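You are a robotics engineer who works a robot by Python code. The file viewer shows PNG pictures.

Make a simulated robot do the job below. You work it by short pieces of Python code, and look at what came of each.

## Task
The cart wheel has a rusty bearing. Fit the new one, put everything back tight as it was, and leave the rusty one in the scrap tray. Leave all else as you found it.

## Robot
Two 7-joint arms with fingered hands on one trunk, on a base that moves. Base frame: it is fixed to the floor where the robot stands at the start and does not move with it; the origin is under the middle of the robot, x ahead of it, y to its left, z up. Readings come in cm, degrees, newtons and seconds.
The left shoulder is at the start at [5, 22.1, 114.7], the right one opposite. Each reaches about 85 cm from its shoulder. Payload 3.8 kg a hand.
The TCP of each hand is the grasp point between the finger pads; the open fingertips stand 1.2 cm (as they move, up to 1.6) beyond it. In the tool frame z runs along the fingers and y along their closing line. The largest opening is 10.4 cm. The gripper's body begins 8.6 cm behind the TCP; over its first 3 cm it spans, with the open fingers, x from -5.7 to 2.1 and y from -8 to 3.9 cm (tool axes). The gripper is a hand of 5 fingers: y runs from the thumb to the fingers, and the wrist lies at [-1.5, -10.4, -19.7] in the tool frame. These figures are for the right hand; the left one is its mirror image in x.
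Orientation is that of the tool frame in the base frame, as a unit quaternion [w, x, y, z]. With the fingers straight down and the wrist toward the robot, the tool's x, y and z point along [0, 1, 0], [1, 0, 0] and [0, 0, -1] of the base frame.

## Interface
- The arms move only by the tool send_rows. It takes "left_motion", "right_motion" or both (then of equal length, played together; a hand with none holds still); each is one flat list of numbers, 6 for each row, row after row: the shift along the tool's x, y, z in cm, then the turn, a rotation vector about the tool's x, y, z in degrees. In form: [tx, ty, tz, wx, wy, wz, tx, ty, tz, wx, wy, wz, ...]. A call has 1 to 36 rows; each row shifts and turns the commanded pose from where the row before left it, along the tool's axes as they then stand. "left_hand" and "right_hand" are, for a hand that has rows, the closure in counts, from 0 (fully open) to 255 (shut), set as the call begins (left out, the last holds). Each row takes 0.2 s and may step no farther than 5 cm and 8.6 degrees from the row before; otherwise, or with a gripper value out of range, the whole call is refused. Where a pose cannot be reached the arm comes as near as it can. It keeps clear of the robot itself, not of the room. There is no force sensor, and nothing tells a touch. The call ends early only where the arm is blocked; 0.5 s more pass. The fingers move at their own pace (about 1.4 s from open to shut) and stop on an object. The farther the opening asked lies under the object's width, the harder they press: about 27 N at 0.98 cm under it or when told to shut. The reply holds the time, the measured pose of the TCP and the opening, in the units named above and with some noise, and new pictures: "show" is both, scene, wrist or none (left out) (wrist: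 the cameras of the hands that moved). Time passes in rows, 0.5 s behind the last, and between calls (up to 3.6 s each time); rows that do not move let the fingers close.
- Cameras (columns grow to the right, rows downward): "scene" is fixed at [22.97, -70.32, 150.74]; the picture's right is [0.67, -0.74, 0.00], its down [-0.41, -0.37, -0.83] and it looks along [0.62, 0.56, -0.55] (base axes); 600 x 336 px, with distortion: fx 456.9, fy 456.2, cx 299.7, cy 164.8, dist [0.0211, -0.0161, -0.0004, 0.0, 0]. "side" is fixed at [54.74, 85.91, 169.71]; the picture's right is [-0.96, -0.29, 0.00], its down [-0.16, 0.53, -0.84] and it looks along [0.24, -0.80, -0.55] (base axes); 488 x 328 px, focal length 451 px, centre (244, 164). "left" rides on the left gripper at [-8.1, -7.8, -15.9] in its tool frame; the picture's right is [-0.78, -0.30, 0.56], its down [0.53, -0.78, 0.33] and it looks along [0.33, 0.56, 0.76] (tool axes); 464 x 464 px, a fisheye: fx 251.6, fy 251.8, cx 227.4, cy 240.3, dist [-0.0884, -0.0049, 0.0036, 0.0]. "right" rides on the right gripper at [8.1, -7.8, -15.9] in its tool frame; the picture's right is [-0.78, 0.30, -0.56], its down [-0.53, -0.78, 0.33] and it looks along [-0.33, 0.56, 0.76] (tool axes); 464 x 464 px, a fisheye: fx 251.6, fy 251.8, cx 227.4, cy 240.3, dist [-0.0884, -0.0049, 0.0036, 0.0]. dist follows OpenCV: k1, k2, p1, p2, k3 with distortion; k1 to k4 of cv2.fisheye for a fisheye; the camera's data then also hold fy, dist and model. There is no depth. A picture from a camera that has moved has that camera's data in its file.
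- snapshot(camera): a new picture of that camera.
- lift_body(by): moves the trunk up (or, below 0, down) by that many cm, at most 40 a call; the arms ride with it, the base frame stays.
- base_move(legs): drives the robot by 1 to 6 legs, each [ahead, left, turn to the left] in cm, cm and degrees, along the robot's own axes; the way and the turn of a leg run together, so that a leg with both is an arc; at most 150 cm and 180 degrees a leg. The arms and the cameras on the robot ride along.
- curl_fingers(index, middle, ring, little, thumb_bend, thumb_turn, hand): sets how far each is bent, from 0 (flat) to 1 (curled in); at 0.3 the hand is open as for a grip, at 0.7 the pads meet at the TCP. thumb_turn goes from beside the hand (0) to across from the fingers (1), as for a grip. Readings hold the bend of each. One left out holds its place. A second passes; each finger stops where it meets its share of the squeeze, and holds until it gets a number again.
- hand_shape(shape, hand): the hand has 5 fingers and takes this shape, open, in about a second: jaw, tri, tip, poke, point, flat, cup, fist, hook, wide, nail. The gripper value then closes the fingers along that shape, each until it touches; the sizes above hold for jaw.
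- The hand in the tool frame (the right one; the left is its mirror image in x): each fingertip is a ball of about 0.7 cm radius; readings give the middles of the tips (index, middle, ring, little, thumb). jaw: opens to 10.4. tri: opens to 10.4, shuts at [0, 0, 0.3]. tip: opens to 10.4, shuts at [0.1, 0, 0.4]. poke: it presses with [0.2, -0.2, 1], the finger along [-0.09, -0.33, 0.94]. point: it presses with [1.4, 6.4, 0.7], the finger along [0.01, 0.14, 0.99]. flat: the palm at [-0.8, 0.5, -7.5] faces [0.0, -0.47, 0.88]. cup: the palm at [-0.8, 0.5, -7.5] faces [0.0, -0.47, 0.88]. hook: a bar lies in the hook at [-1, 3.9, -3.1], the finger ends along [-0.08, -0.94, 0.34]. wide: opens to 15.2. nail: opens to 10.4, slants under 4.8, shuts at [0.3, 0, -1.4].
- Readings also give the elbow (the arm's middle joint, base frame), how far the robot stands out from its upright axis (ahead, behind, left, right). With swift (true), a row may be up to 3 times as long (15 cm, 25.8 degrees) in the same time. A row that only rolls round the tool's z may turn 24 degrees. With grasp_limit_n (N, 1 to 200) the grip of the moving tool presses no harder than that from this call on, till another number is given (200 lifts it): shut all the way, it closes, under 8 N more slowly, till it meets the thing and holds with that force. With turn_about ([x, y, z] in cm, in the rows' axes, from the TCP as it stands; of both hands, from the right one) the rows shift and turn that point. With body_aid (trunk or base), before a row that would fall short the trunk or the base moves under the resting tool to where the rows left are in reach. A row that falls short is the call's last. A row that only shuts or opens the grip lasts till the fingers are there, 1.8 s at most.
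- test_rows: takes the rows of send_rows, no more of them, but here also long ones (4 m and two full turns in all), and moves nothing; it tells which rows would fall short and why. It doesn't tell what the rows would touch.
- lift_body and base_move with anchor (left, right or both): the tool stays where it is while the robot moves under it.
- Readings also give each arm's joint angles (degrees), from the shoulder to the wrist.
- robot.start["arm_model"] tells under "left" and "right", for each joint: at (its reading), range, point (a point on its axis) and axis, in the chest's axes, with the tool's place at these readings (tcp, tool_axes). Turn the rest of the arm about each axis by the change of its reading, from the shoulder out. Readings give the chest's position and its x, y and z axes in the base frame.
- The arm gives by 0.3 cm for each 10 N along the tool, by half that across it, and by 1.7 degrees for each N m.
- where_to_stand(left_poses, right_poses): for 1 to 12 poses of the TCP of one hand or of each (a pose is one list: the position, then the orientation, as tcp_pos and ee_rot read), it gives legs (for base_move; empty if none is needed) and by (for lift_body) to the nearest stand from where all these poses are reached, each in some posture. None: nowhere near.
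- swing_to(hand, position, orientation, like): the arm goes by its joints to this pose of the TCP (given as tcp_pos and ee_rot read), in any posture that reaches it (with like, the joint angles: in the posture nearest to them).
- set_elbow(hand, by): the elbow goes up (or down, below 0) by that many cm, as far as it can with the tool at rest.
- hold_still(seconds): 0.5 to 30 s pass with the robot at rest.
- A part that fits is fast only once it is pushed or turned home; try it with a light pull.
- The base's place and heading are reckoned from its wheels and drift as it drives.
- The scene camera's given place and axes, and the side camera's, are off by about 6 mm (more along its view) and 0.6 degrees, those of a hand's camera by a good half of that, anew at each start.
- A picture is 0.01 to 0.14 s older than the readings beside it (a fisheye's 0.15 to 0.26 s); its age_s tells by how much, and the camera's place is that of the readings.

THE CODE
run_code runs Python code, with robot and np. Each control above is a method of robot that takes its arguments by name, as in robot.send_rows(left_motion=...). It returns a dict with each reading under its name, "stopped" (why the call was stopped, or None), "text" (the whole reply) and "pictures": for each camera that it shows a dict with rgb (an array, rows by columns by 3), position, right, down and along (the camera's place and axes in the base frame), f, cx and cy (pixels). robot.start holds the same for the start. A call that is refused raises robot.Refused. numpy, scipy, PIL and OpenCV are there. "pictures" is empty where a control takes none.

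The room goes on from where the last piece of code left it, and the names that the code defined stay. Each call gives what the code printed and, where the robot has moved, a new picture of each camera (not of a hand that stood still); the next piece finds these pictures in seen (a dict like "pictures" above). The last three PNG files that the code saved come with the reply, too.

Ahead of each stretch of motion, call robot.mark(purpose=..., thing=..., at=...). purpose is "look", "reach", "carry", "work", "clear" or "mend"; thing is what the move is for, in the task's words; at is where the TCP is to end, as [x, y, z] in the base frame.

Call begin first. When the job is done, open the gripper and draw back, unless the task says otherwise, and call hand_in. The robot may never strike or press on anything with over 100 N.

Request:
begin()

```text
The code runs in /workdir/runs/start0.
time_s: 0.0
left_tcp_pos: [57.61, 6.4, 106.97]
left_ee_rot: [0.001, 0.707, 0.707, 0.0]
left_grip_width: 10.35
left_shape: jaw
left_bend: [0.3, 0.3, 0.3, 0.3, 0.3, 0.97]
left_fingertips: [[-0.56, 5.8, 0.28], [1.07, 5.83, 0.39], [2.82, 6.07, -0.03], [4.29, 5.7, -1.87], [-0.02, -5.85, 0.19]]
left_joint angles: [67.8, 5.6, -28.4, 96.0, 16.6, -113.0, 31.6]
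left_elbow: [31.88, 23.64, 102.27]
right_tcp_pos: [46.06, -37.88, 109.86]
right_ee_rot: [-0.001, 0.707, 0.707, -0.001]
right_grip_width: 10.35
right_shape: jaw
right_bend: [0.3, 0.3, 0.3, 0.3, 0.3, 0.97]
right_fingertips: [[0.6, 5.79, 0.24], [-1.07, 5.88, 0.35], [-2.76, 5.96, -0.01], [-4.33, 5.71, -1.84], [0.05, -5.84, 0.2]]
right_joint angles: [28.0, 98.0, 1.9, 115.8, 90.3, -72.8, 27.1]
right_elbow: [6.46, -51.16, 119.56]
trunk travel left (down, up): [-22.5, 23.1]
robot x, y, heading: [0.11, -0.16, -0.1]
stands out: [65.2, 37.2, 31.0, 57.9]
chest position: [1.24, 0.05, 115.23]
chest axes: [[0.99, 0.0, -0.1411], [0.0, 1.0, 0.0001], [0.1411, -0.0001, 0.99]]
at 0 s; pictures: scene, right, left, side
```

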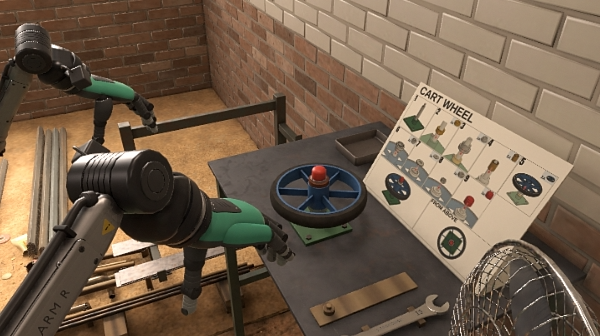

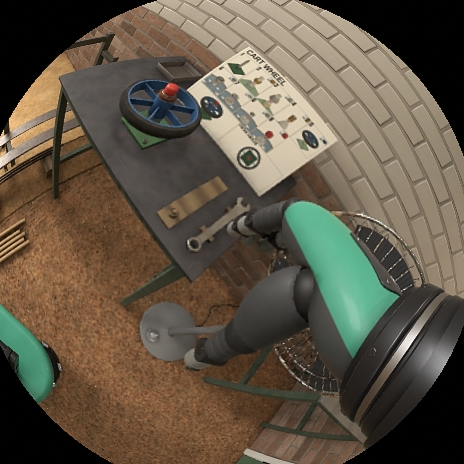

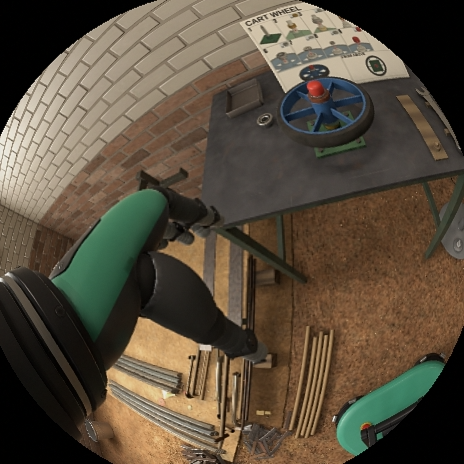

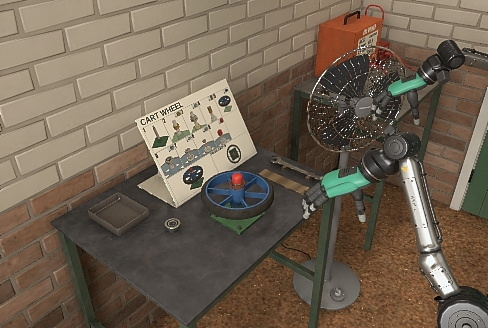

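```python
import numpy as np, cv2
from PIL import Image
print(robot.start.keys())
P=robot.start['pictures']
for k,v in P.items():
    print(k,{a:(b if a!='rgb' else b.shape) for a,b in v.items()})
def crop(img,box,s,name):
    im=Image.fromarray(img).crop(box)
    im=im.resize((int(im.width*s),int(im.height*s)),Image.BICUBIC); im.save(name)
crop(P['scene']['rgb'],(350,70,590,290),5,'a.png')
crop(P['side']['rgb'],(60,70,330,260),4.5,'b.png')
crop(P['scene']['rgb'],(250,110,470,336),5,'c.png')
print(robot.start['arm_model'])
```

```text
dict_keys(['stopped', 'text', 'time_s', 'left_tcp_pos', 'left_ee_rot', 'left_grip_width', 'left_shape', 'left_bend', 'left_fingertips', 'left_joint angles', 'left_elbow', 'right_tcp_pos', 'right_ee_rot', 'right_grip_width', 'right_shape', 'right_bend', 'right_fingertips', 'right_joint angles', 'right_elbow', 'trunk travel left (down, up)', 'robot x, y, heading', 'stands out', 'chest position', 'chest axes', 'pictures', 'arm_model'])
scene {'position': array([ 22.97, -70.32, 150.74]), 'right': array([ 0.6737, -0.739 ,  0.    ]), 'down': array([-0.4084, -0.3723, -0.8335]), 'along': array([ 0.6159,  0.5615, -0.5526]), 'f': 456.9, 'cx': 299.7, 'cy': 164.8, 'fy': 456.2, 'dist': array([ 0.0211, -0.0161, -0.0004,  0.    ,  0.    ]), 'model': 'radial', 'age_s': 0.044, 'rgb': (336, 600, 3)}
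right {'position': array([ 38.15, -29.86, 125.46]), 'right': array([ 0.2966, -0.7764,  0.5561]), 'down': array([-0.7771, -0.5346, -0.332 ]), 'along': array([ 0.5551, -0.3337, -0.7619]), 'f': 251.6, 'cx': 227.4, 'cy': 240.3, 'fy': 251.8, 'dist': array([-0.0884, -0.0049,  0.0036,  0.    ]), 'model': 'fisheye', 'age_s': 0.202, 'rgb': (464, 464, 3)}
left {'position': array([ 49.66,  -1.65, 122.73]), 'right': array([-0.2946, -0.7772, -0.5561]), 'down': array([-0.7777,  0.5331, -0.3331]), 'along': array([ 0.5554,  0.3344, -0.7614]), 'f': 251.6, 'cx': 227.4, 'cy': 240.3, 'fy': 251.8, 'dist': array([-0.0884, -0.0049,  0.0036,  0.    ]), 'model': 'fisheye', 'age_s': 0.172, 'rgb': (464, 464, 3)}
side {'position': array([ 54.74,  85.91, 169.71]), 'right': array([-0.9577, -0.2879,  0.    ]), 'down': array([-0.1579,  0.5253, -0.8361]), 'along': array([ 0.2407, -0.8007, -0.5486]), 'f': 450.6, 'cx': 244.0, 'cy': 164.0, 'age_s': 0.036, 'rgb': (328, 488, 3)}
{'left': {'at': [67.79, 5.59, -28.43, 95.98, 16.57, -112.98, 31.57], 'range': [[-66.0, 170.0], [-23.0, 147.0], [-147.0, 147.0], [2.0, 144.0], [-164.0, 164.0], [-115.0, 115.0], [-172.0, 172.0]], 'point': [[3.97, 15.22, 0.02], [3.97, 22.12, 0.02], [12.04, 22.97, -3.27], [31.99, 23.56, -8.6], [37.72, 18.65, -0.73], [43.9, 7.91, 17.81], [47.8, 7.91, 13.93]], 'axis': [[0.0, -1.0, 0.0001], [0.3777, 0.0001, 0.9259], [-0.9215, -0.0973, 0.376], [-0.1006, -0.8753, -0.4731], [-0.2771, 0.4813, -0.8316], [-0.3689, -0.8524, -0.3705], [-0.7086, 0.0, 0.7056]], 'slides': [False, False, False, False, False, False, False], 'tcp': [57.03, 6.41, -0.24], 'tool_axes': [[-0.0006, 1.0, -0.0006], [0.99, 0.0006, 0.1412], [0.1412, -0.0005, -0.99]]}, 'right': {'at': [27.97, 98.04, 1.85, 115.79, 90.34, -72.81, 27.07], 'range': [[-66.0, 170.0], [-23.0, 147.0], [-147.0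, 147.0], [2.0, 144.0], [-164.0, 164.0], [-115.0, 115.0], [-172.0, 172.0]], 'point': [[3.97, -15.2, 0.02], [3.97, -22.1, 0.02], [3.39, -30.77, 1.11], [4.62, -51.0, 5.1], [14.06, -49.07, 10.21], [32.12, -39.36, 18.99], [36.01, -39.36, 15.11]], 'axis': [[0.0, -1.0, 0.0001], [-0.8831, 0.0, -0.4692], [-0.0656, -0.9902, 0.1236], [-0.493, 0.1398, 0.8587], [0.8097, 0.435, 0.394], [0.3214, -0.8903, 0.3225], [0.7084, 0.0, -0.7058]], 'slides': [False, False, False, False, False, False, False], 'tcp': [45.24, -37.86, 0.94], 'tool_axes': [[-0.0002, 1.0, -0.0001], [0.99, 0.0002, 0.141], [0.141, -0.0001, -0.99]]}}
at 0 s; pictures: a.png, b.png, c.png
```

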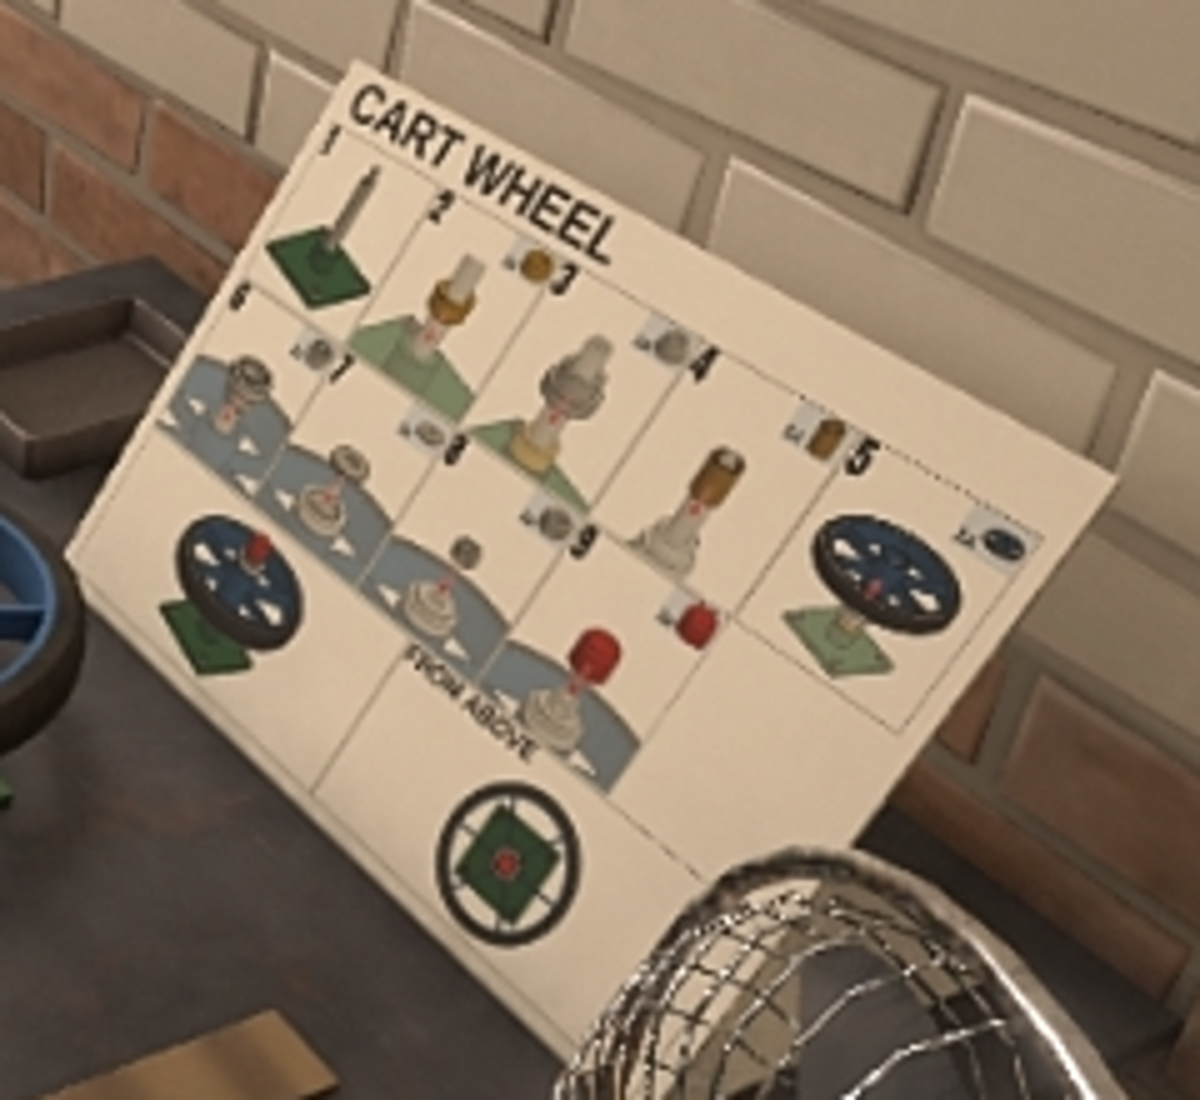

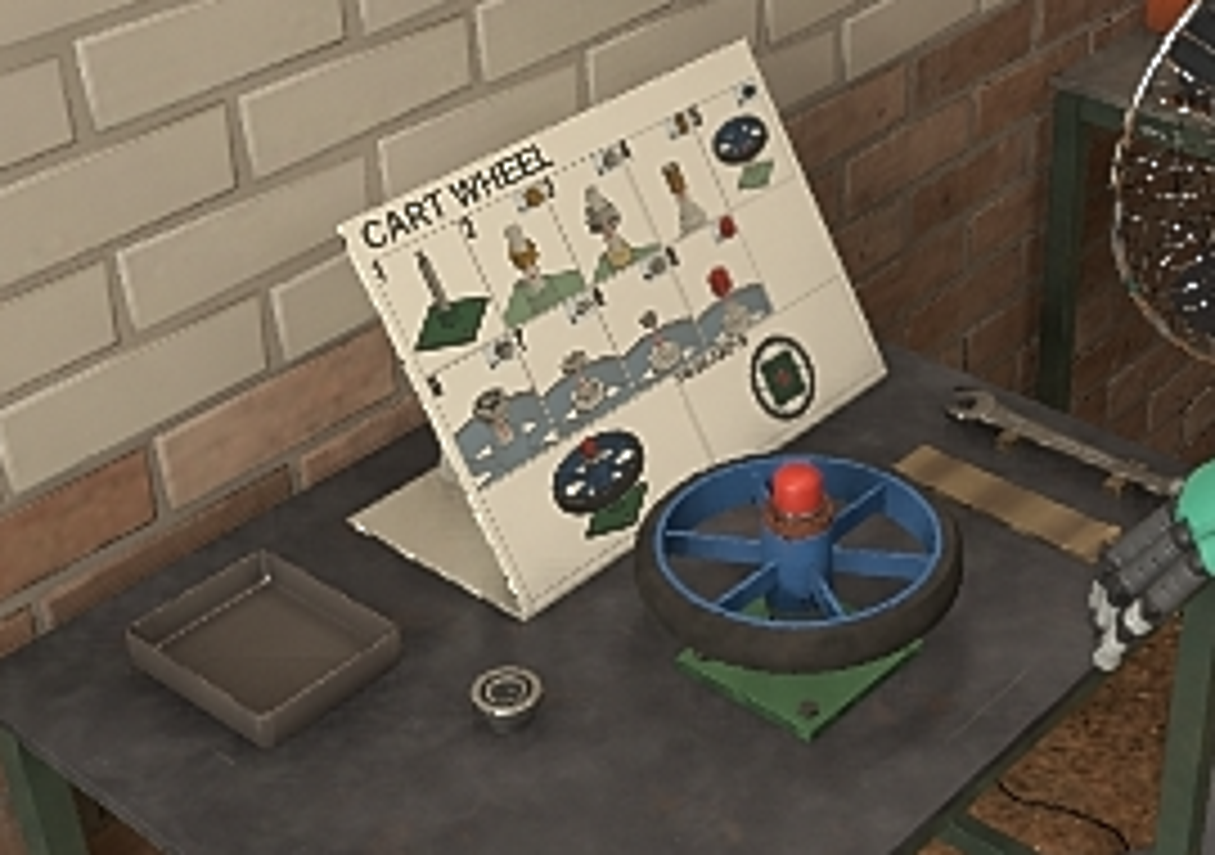

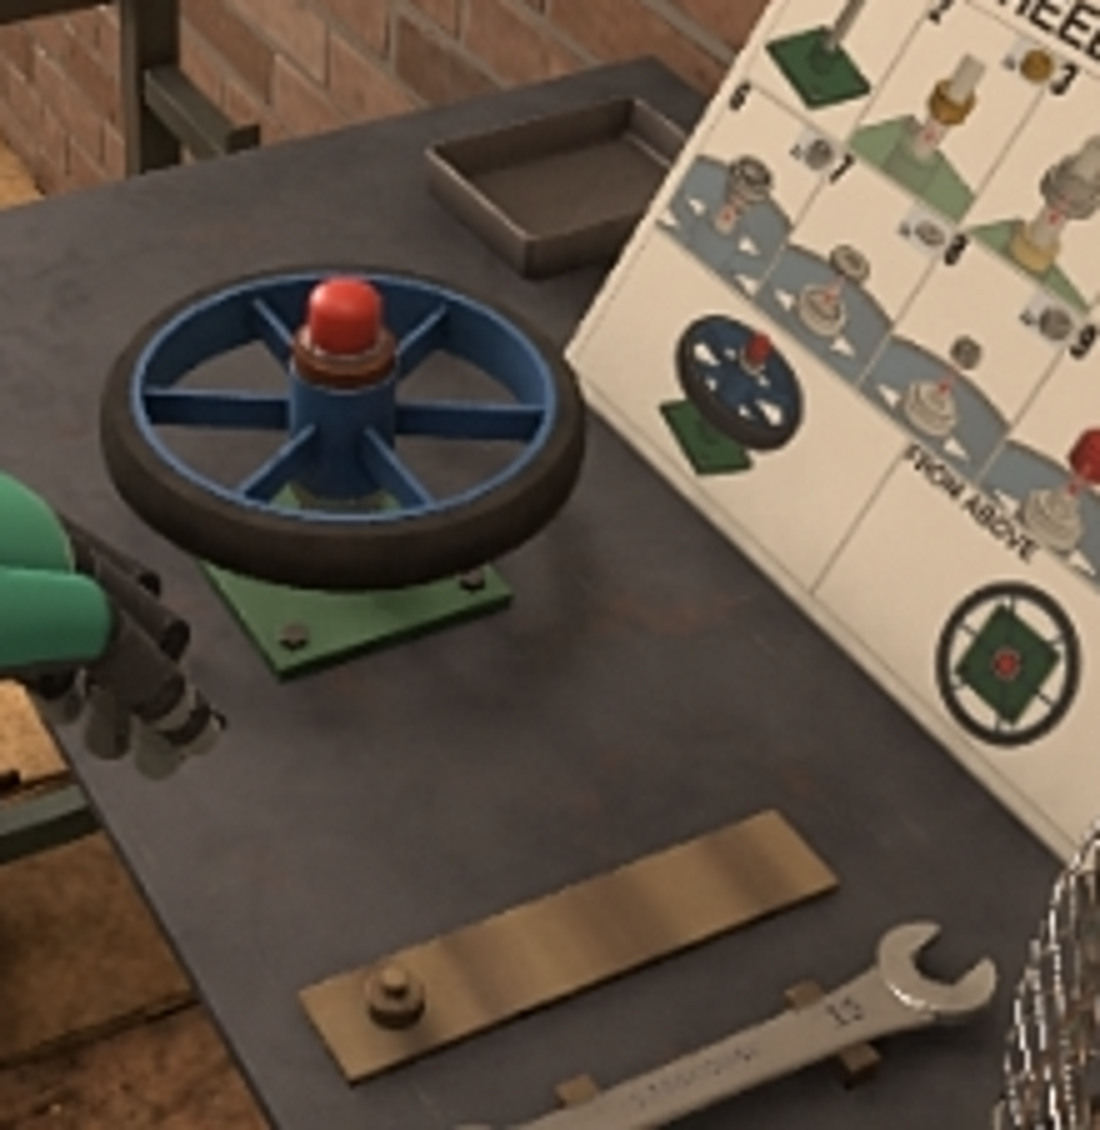

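```python
def avg(cam,n=8):
    ims=[];p=None
    for i in range(n):
        r=robot.snapshot(camera=cam); p=r['pictures'][cam]; ims.append(p['rgb'].astype(float))
    p=dict(p); p['rgb']=np.clip(np.mean(ims,0),0,255).astype(np.uint8); return p
r=robot.snapshot(camera='scene'); print(r['text']); print(r.keys())
S0=avg('scene'); D0=avg('side'); L0=avg('left'); R0=avg('right')
def crop(img,box,s,name,grid=0,gain=1.0):
    a=np.clip(255*(img/255.)**(1/gain),0,255).astype(np.uint8)
    x0,y0,x1,y1=box
    M=np.array([[s,0,-(x0)*s+ (s-1)/2],[0,s,-(y0)*s+(s-1)/2]],float)
    im=cv2.warpAffine(a,M,(int((x1-x0)*s),int((y1-y0)*s)),flags=cv2.INTER_CUBIC)
    if grid:
        for x in range((x0//grid+1)*grid,x1,grid):
            X=int((x-x0)*s+(s-1)/2); cv2.line(im,(X,0),(X,8),(255,255,0),1); cv2.putText(im,str(x),(X-12,20),0,0.4,(255,255,0),1)
        for y in range((y0//grid+1)*grid,y1,grid):
            Y=int((y-y0)*s+(s-1)/2); cv2.line(im,(0,Y),(8,Y),(255,255,0),1); cv2.putText(im,str(y),(10,Y+4),0,0.4,(255,255,0),1)
    if name: Image.fromarray(im).save(name)
    return im
crop(S0['rgb'],(290,150,350,220),16,'a.png',10,1.3)
crop(D0['rgb'],(150,160,260,240),11,'b.png',10,1.3)
crop(S0['rgb'],(300,260,470,336),7,'c.png',10,1.3)
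```

```text
taken
dict_keys(['stopped', 'text', 'taken', 'pictures'])
at 0 s; pictures: a.png, b.png, c.png
```

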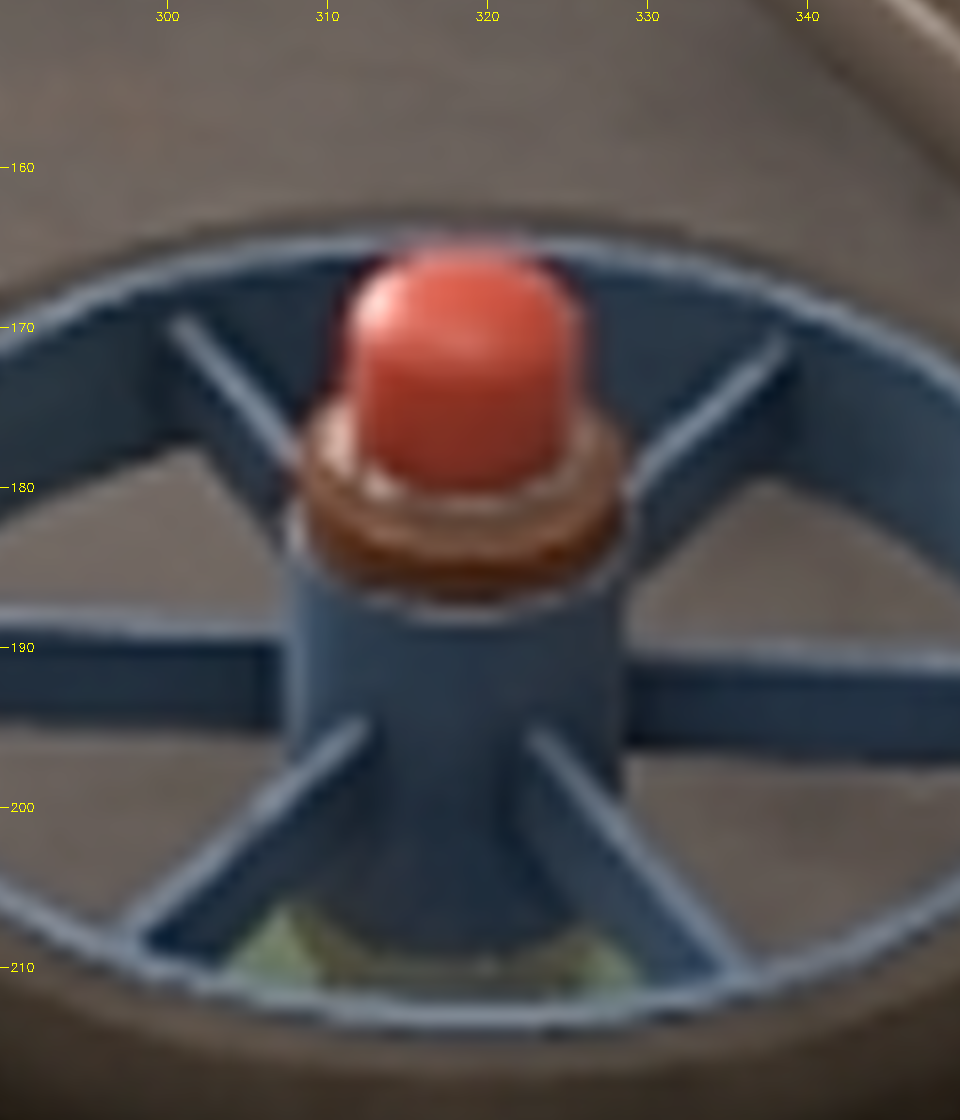

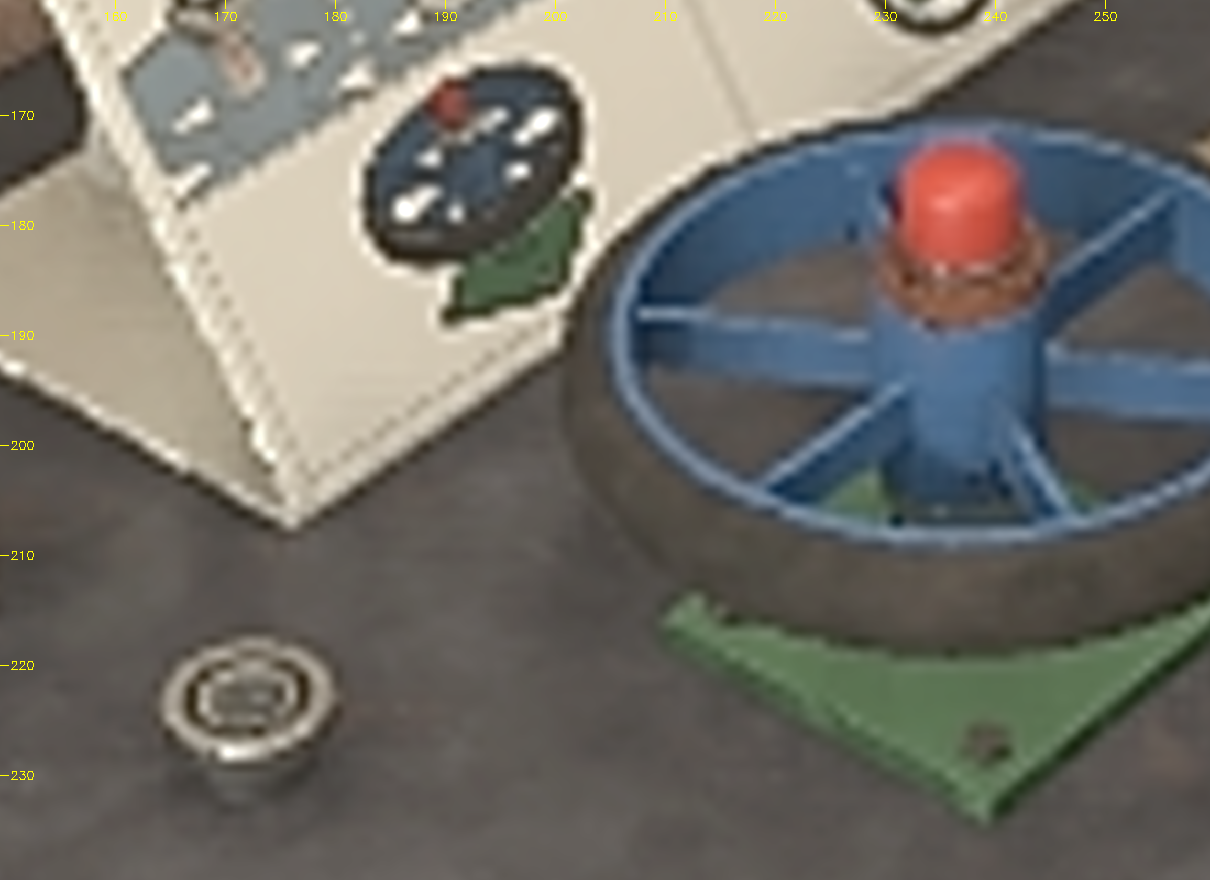

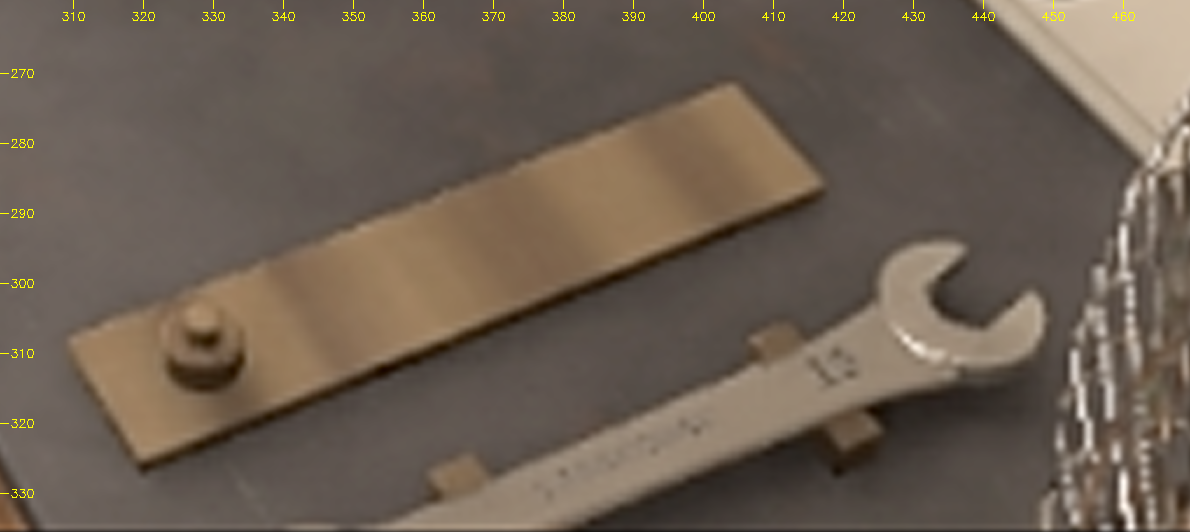

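```python
from scipy.spatial.transform import Rotation as Rot, Slerp
def Kd(p):
    return np.array([[p['f'],0,p['cx']],[0,p.get('fy',p['f']),p['cy']],[0,0,1.]]), np.array(p.get('dist',[0,0,0,0,0]),float)
def camR(p): return np.array([p['right'],p['down'],p['along']])
def ray(p,uv):
    K,d=Kd(p); q=np.array([[uv]],float)
    n=cv2.fisheye.undistortPoints(q,K,d) if p.get('model')=='fisheye' else cv2.undistortPoints(q,K,d)
    v=camR(p).T@np.array([*n[0,0],1]); return v/np.linalg.norm(v)
def proj(p,X):
    X=np.atleast_2d(np.array(X,float)); c=(X-p['position'])@camR(p).T; K,d=Kd(p)
    if p.get('model')=='fisheye':
        r=np.hypot(c[:,0],c[:,1]); th=np.arctan2(r,c[:,2]); td=th*(1+d[0]*th**2+d[1]*th**4+d[2]*th**6+d[3]*th**8)
        s=td/np.maximum(r,1e-9); return np.c_[K[0,0]*c[:,0]*s+K[0,2],K[1,1]*c[:,1]*s+K[1,2]]
    return cv2.projectPoints(c.reshape(-1,1,3),np.zeros(3),np.zeros(3),K,d)[0][:,0]
def onz(p,uv,z):
    v=ray(p,uv); return p['position']+v*(z-p['position'][2])/v[2]
def tri(*obs):
    A=np.zeros((3,3));b=np.zeros(3)
    for p,uv in obs:
        v=ray(p,uv);M=np.eye(3)-np.outer(v,v);A+=M;b+=M@p['position']
    X=np.linalg.solve(A,b); return X.round(2),[np.round(proj(p,X)[0]-uv,1) for p,uv in obs]
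crop(R0['rgb'],(110,50,270,270),5.5,'a.png',10,1.3)
crop(L0['rgb'],(210,50,464,180),5,'b.png',10,1.3)
crop(D0['rgb'],(240,140,330,210),12,'c.png',10,1.3)
```

```text
at 0 s; pictures: a.png, b.png, c.png
```

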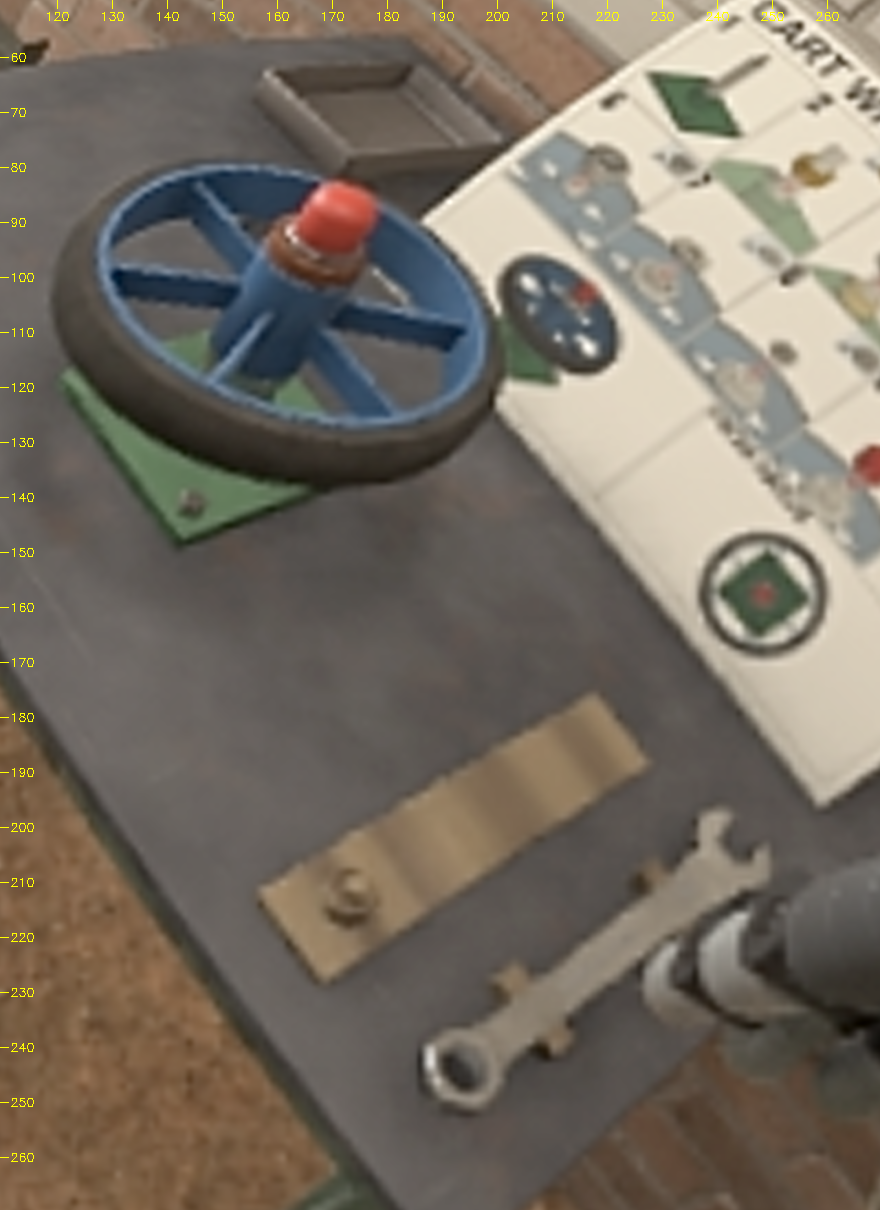

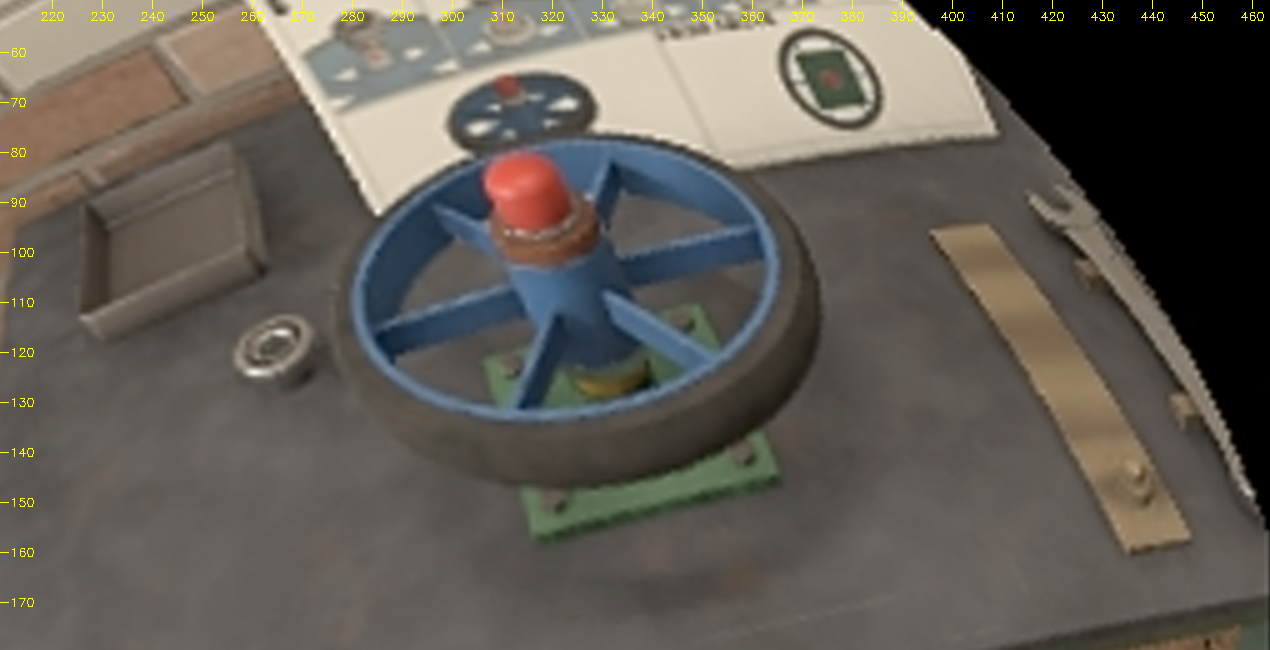

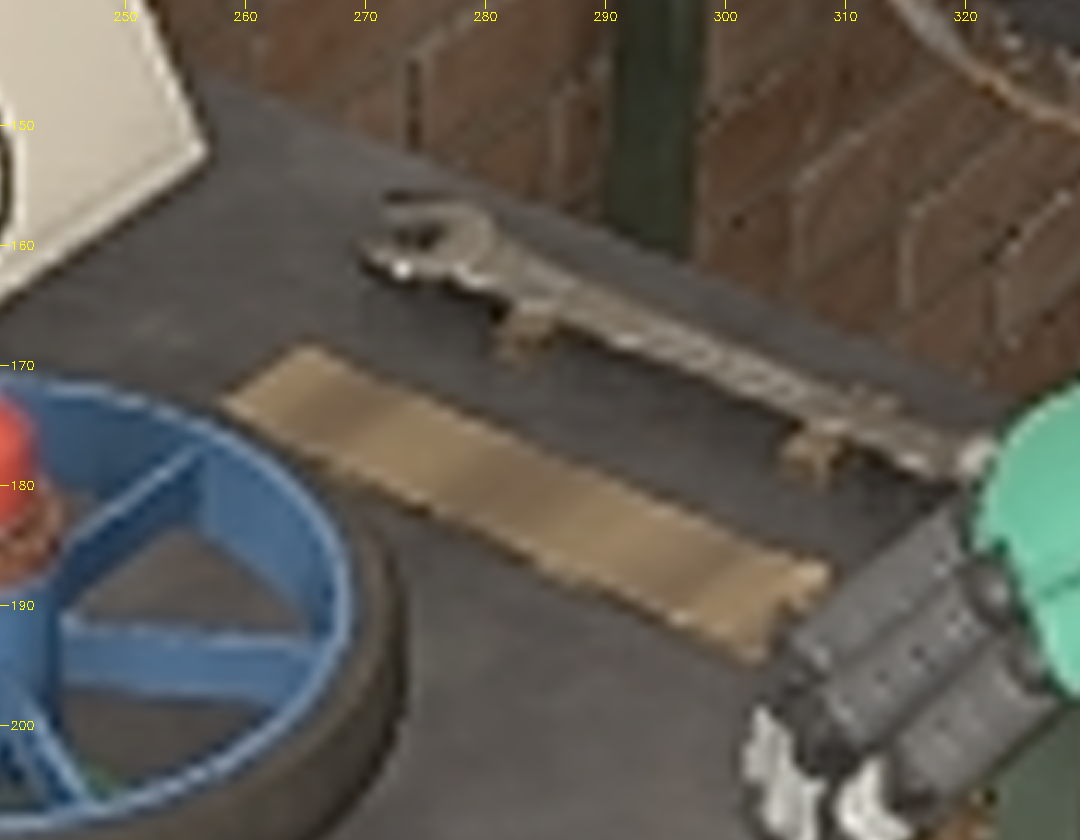

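```python
def px(box,s,X,Y): return (box[0]+(X-(s-1)/2)/s, box[1]+(Y-(s-1)/2)/s)
r_=lambda X,Y:(R0,px((110,50),5.5,X,Y))
l_=lambda X,Y:(L0,px((210,50),5,X,Y))
d_=lambda X,Y:(D0,px((240,140),12,X,Y))
d2_=lambda X,Y:(D0,px((150,160),11,X,Y))
s_=lambda X,Y:(S0,px((300,260),7,X,Y))
s2_=lambda X,Y:(S0,px((290,150),16,X,Y))
s3_=lambda X,Y:(S0,px((250,110),5,X,Y))
obs={
'strip far left':[r_(595,692),l_(930,232),d_(218,402),s_(735,82)],
'strip far right':[r_(650,763),l_(990,224),d_(305,345),s_(826,186)],
'strip near left':[r_(258,890),l_(1127,552),d_(755,660),s_(67,342)],
'strip near right':[r_(327,981),l_(1190,540),s_(142,465)],
'peg top':[r_(352,884),l_(1135,466),s_(202,318)],
'cap top':[r_(343,201),l_(518,173),d2_(960,178),s2_(468,298)],
'plate corner nr':[r_(181,540),l_(778,475),s3_(281,672)],
'plate corner nl':[r_(62,376),l_(535,536),d2_(987,812)],
'screw nr':[r_(193,501),l_(742,452),s3_(293,632)],
'bearing':[l_(272,346),d2_(248,695)],
'sheet left bottom':[l_(378,213),d2_(292,525),r_(420,222),s3_(568,357)],
'sheet right bottom':[l_(998,134),d_(208,152),r_(820,806)],
'tray near right':[r_(341,152),s3_(526,237),l_(264,263)],
'tray near left':[r_(265,70),s3_(428,152),l_(82,316)],
'tray far left':[r_(412,63),s3_(633,100),l_(85,205)],
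'jaw tip L':[r_(722,812),s_(963,244),l_(1030,198),d_(362,247)],
'jaw tip R':[r_(765,848),s_(1033,293),d_(385,208)],
}
for k,o in obs.items(): print(k,*tri(*o))
```

```text
strip far left [ 87.59 -41.07  80.  ] [array([2.5, 0.4]), array([-0.1,  3.1]), array([ 0.8, -0.2]), array([ 0.4, -2.6])]
strip far right [ 85.95 -45.15  79.91] [array([2.3, 0.4]), array([-0.3,  3.3]), array([ 0.9, -0.6]), array([ 0.7, -2.4])]
strip near left [ 68.22 -32.73  79.46] [array([ 4.5, -1.3]), array([-3. ,  0.8]), array([6.3, 3. ]), array([ 4.6, -4.4])]
strip near right [ 65.45 -36.72  79.95] [array([2.3, 0.8]), array([0.4, 3.1]), array([ 0.5, -2.9])]
peg top [ 68.82 -35.68  81.85] [array([3.7, 0.5]), array([0.5, 3.8]), array([-0.5, -2.8])]
cap top [ 87.67 -17.15  94.98] [array([2.3, 0.1]), array([0.3, 4.8]), array([ 0.8, -0.9]), array([ 0.5, -2.2])]
plate corner nr [ 79.63 -20.61  80.44] [array([2.4, 0.3]), array([1.4, 4.2]), array([ 0.4, -3.1])]
plate corner nl [84.78 -9.34 80.2 ] [array([ 2.3, -0.7]), array([-0.5,  4.1]), array([ 0.2, -1.2])]
screw nr [ 81.22 -19.85  81.24] [array([2.2, 0.4]), array([1.2, 3.8]), array([ 0.2, -2.9])]
bearing [105.02  -6.33  82.06] [array([0.5, 2.1]), array([-0.7, -1.9])]
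sheet left bottom [108.19 -16.07  81.73] [array([1.8, 7.2]), array([-1. , -6.8]), array([-2.7,  3.7]), array([ 1.9, -6.7])]
sheet right bottom [ 91.56 -54.65  80.16] [array([-0.4,  2.6]), array([ 0.9, -0.8]), array([ 2.4, -0.8])]
tray near right [111.51  -9.39  83.14] [array([2.8, 1.1]), array([-2.1, -1.2]), array([-0.7,  1.5])]
tray near left [116.22   0.76  83.42] [array([ 2., -0.]), array([-0.5, -3.8]), array([2.7, 3.4])]
tray far left [129.64  -4.44  83.27] [array([ 2.2, -0.1]), array([-0.8, -3.5]), array([2.4, 3. ])]
jaw tip L [ 85.42 -49.33  80.88] [array([2.7, 0.2]), array([-0.5, -1.4]), array([-0.2,  2.7]), array([ 0.5, -0.5])]
jaw tip R [ 85.34 -51.7   80.44] [array([ 0.4, -0.4]), array([ 0.2, -0. ]), array([0.3, 0.4])]
at 0 s; pictures: none, as the robot has not moved
```

```python
def ortho(p,z,xr,yr,s,name=None,ang=0,gain=1.3,grid=5):
    # picture: up = +u, left = +v ; u,v frame turned by ang
    us=np.arange(xr[1],xr[0],-1/s); vs=np.arange(yr[1],yr[0],-1/s)
    U,V=np.meshgrid(us,vs,indexing='ij'); c,sn=np.cos(np.radians(ang)),np.sin(np.radians(ang))
    X=np.c_[(U*c-V*sn).ravel(),(U*sn+V*c).ravel(),np.full(U.size,z)]
    uv=proj(p,X).reshape(*U.shape,2).astype(np.float32)
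    a=np.clip(255*(p['rgb']/255.)**(1/gain),0,255).astype(np.uint8)
    im=cv2.remap(a,uv[...,0],uv[...,1],cv2.INTER_CUBIC)
    im[(((X-p['position'])@p['along'])<0).reshape(U.shape)]=0
    if grid:
        for u in np.arange(np.ceil(xr[0]/grid)*grid,xr[1],grid):
            Y=int(round((xr[1]-u)*s)); cv2.line(im,(0,Y),(10,Y),(255,255,0),1); cv2.putText(im,'%g'%u,(12,Y+4),0,0.4,(255,255,0),1)
        for v in np.arange(np.ceil(yr[0]/grid)*grid,yr[1],grid):
            Xp=int(round((yr[1]-v)*s)); cv2.line(im,(Xp,0),(Xp,10),(255,255,0),1); cv2.putText(im,'%g'%v,(Xp-10,22),0,0.4,(255,255,0),1)
    if name: Image.fromarray(im).save(name)
    return im
a=ortho(D0,79.7,(50,135),(-50,70),6,ang=-22.5,grid=10); b=ortho(R0,79.7,(50,135),(-50,70),6,ang=-22.5,grid=10)
Image.fromarray(np.vstack([a,b])).save('a.png')
a=ortho(L0,0,(-20,130),(-80,100),3.5,ang=-22.5,grid=10); b=ortho(R0,0,(-20,130),(-80,100),3.5,ang=-22.5,grid=10)
Image.fromarray(np.vstack([a,b])).save('b.png')
a=ortho(S0,81.2,(70,102),(-20,0),30,ang=-22.5,grid=2); b=ortho(R0,81.2,(70,102),(-20,0),30,ang=-22.5,grid=2)
Image.fromarray(np.hstack([a,b])).save('c.png')
print('fan hub',tri((D0,(362,105)),(R0,(345,305))))
```

```text
fan hub (array([ 56.91, -65.04, 101.54]), [array([-0.6, -5.2]), array([-9.4,  2.6])])
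at 0 s; pictures: a.png, b.png, c.png
```

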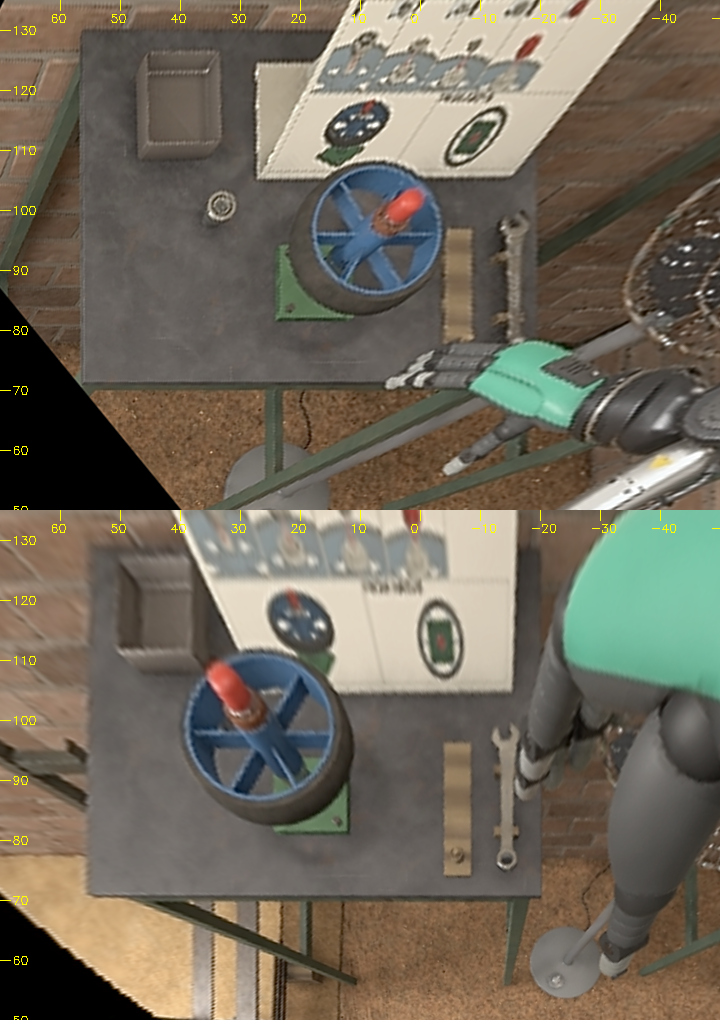

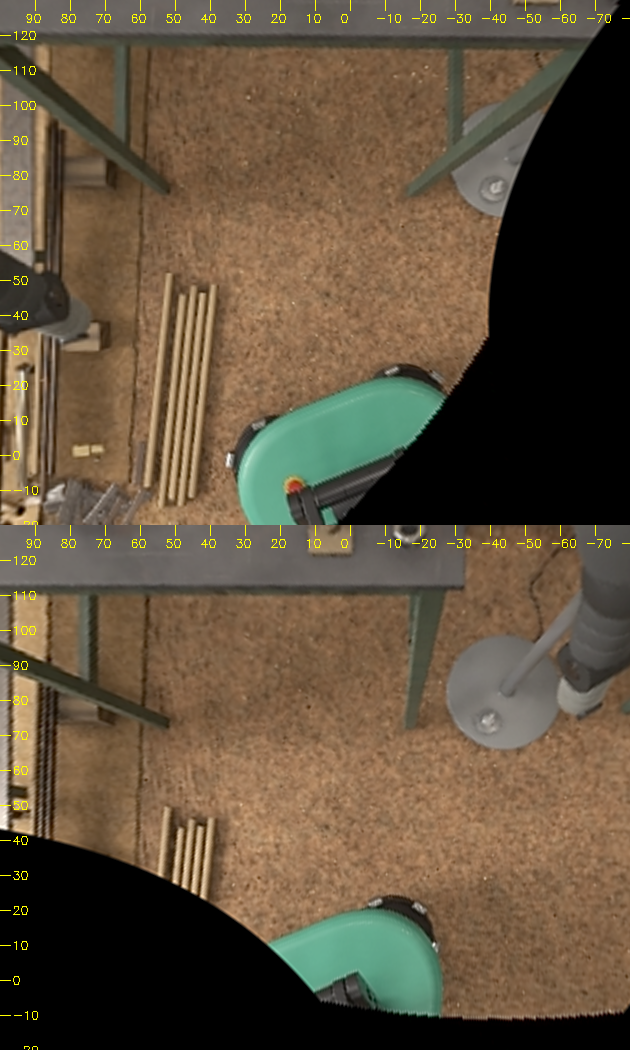

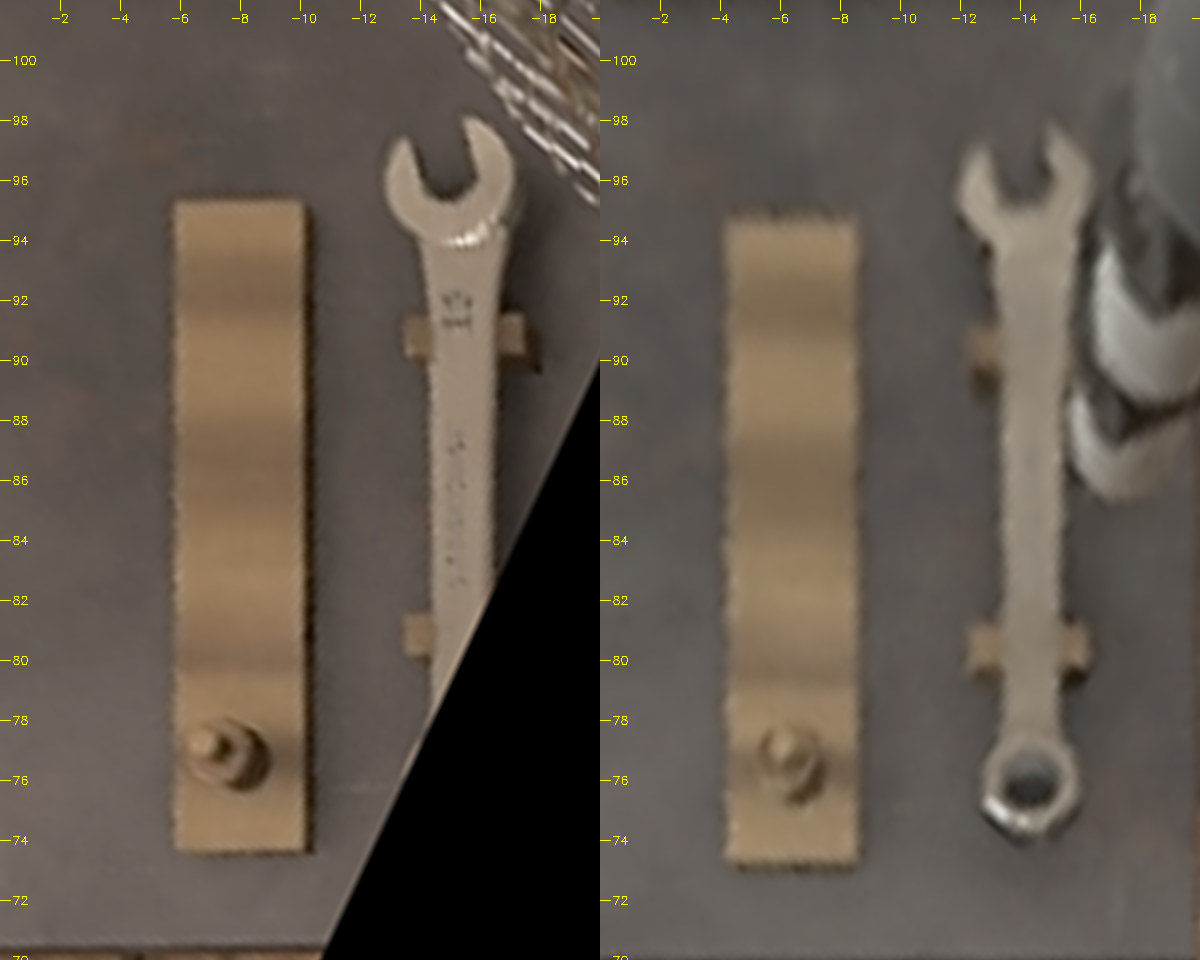

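```python
crop(D0['rgb'],(290,35,430,175),7,'a.png',10,1.2)
crop(R0['rgb'],(255,195,440,410),5,'b.png',10,1.2)
crop(S0['rgb'],(440,226,600,336),6,'c.png',10,1.2)
```

```text
at 0 s; pictures: a.png, b.png, c.png
```

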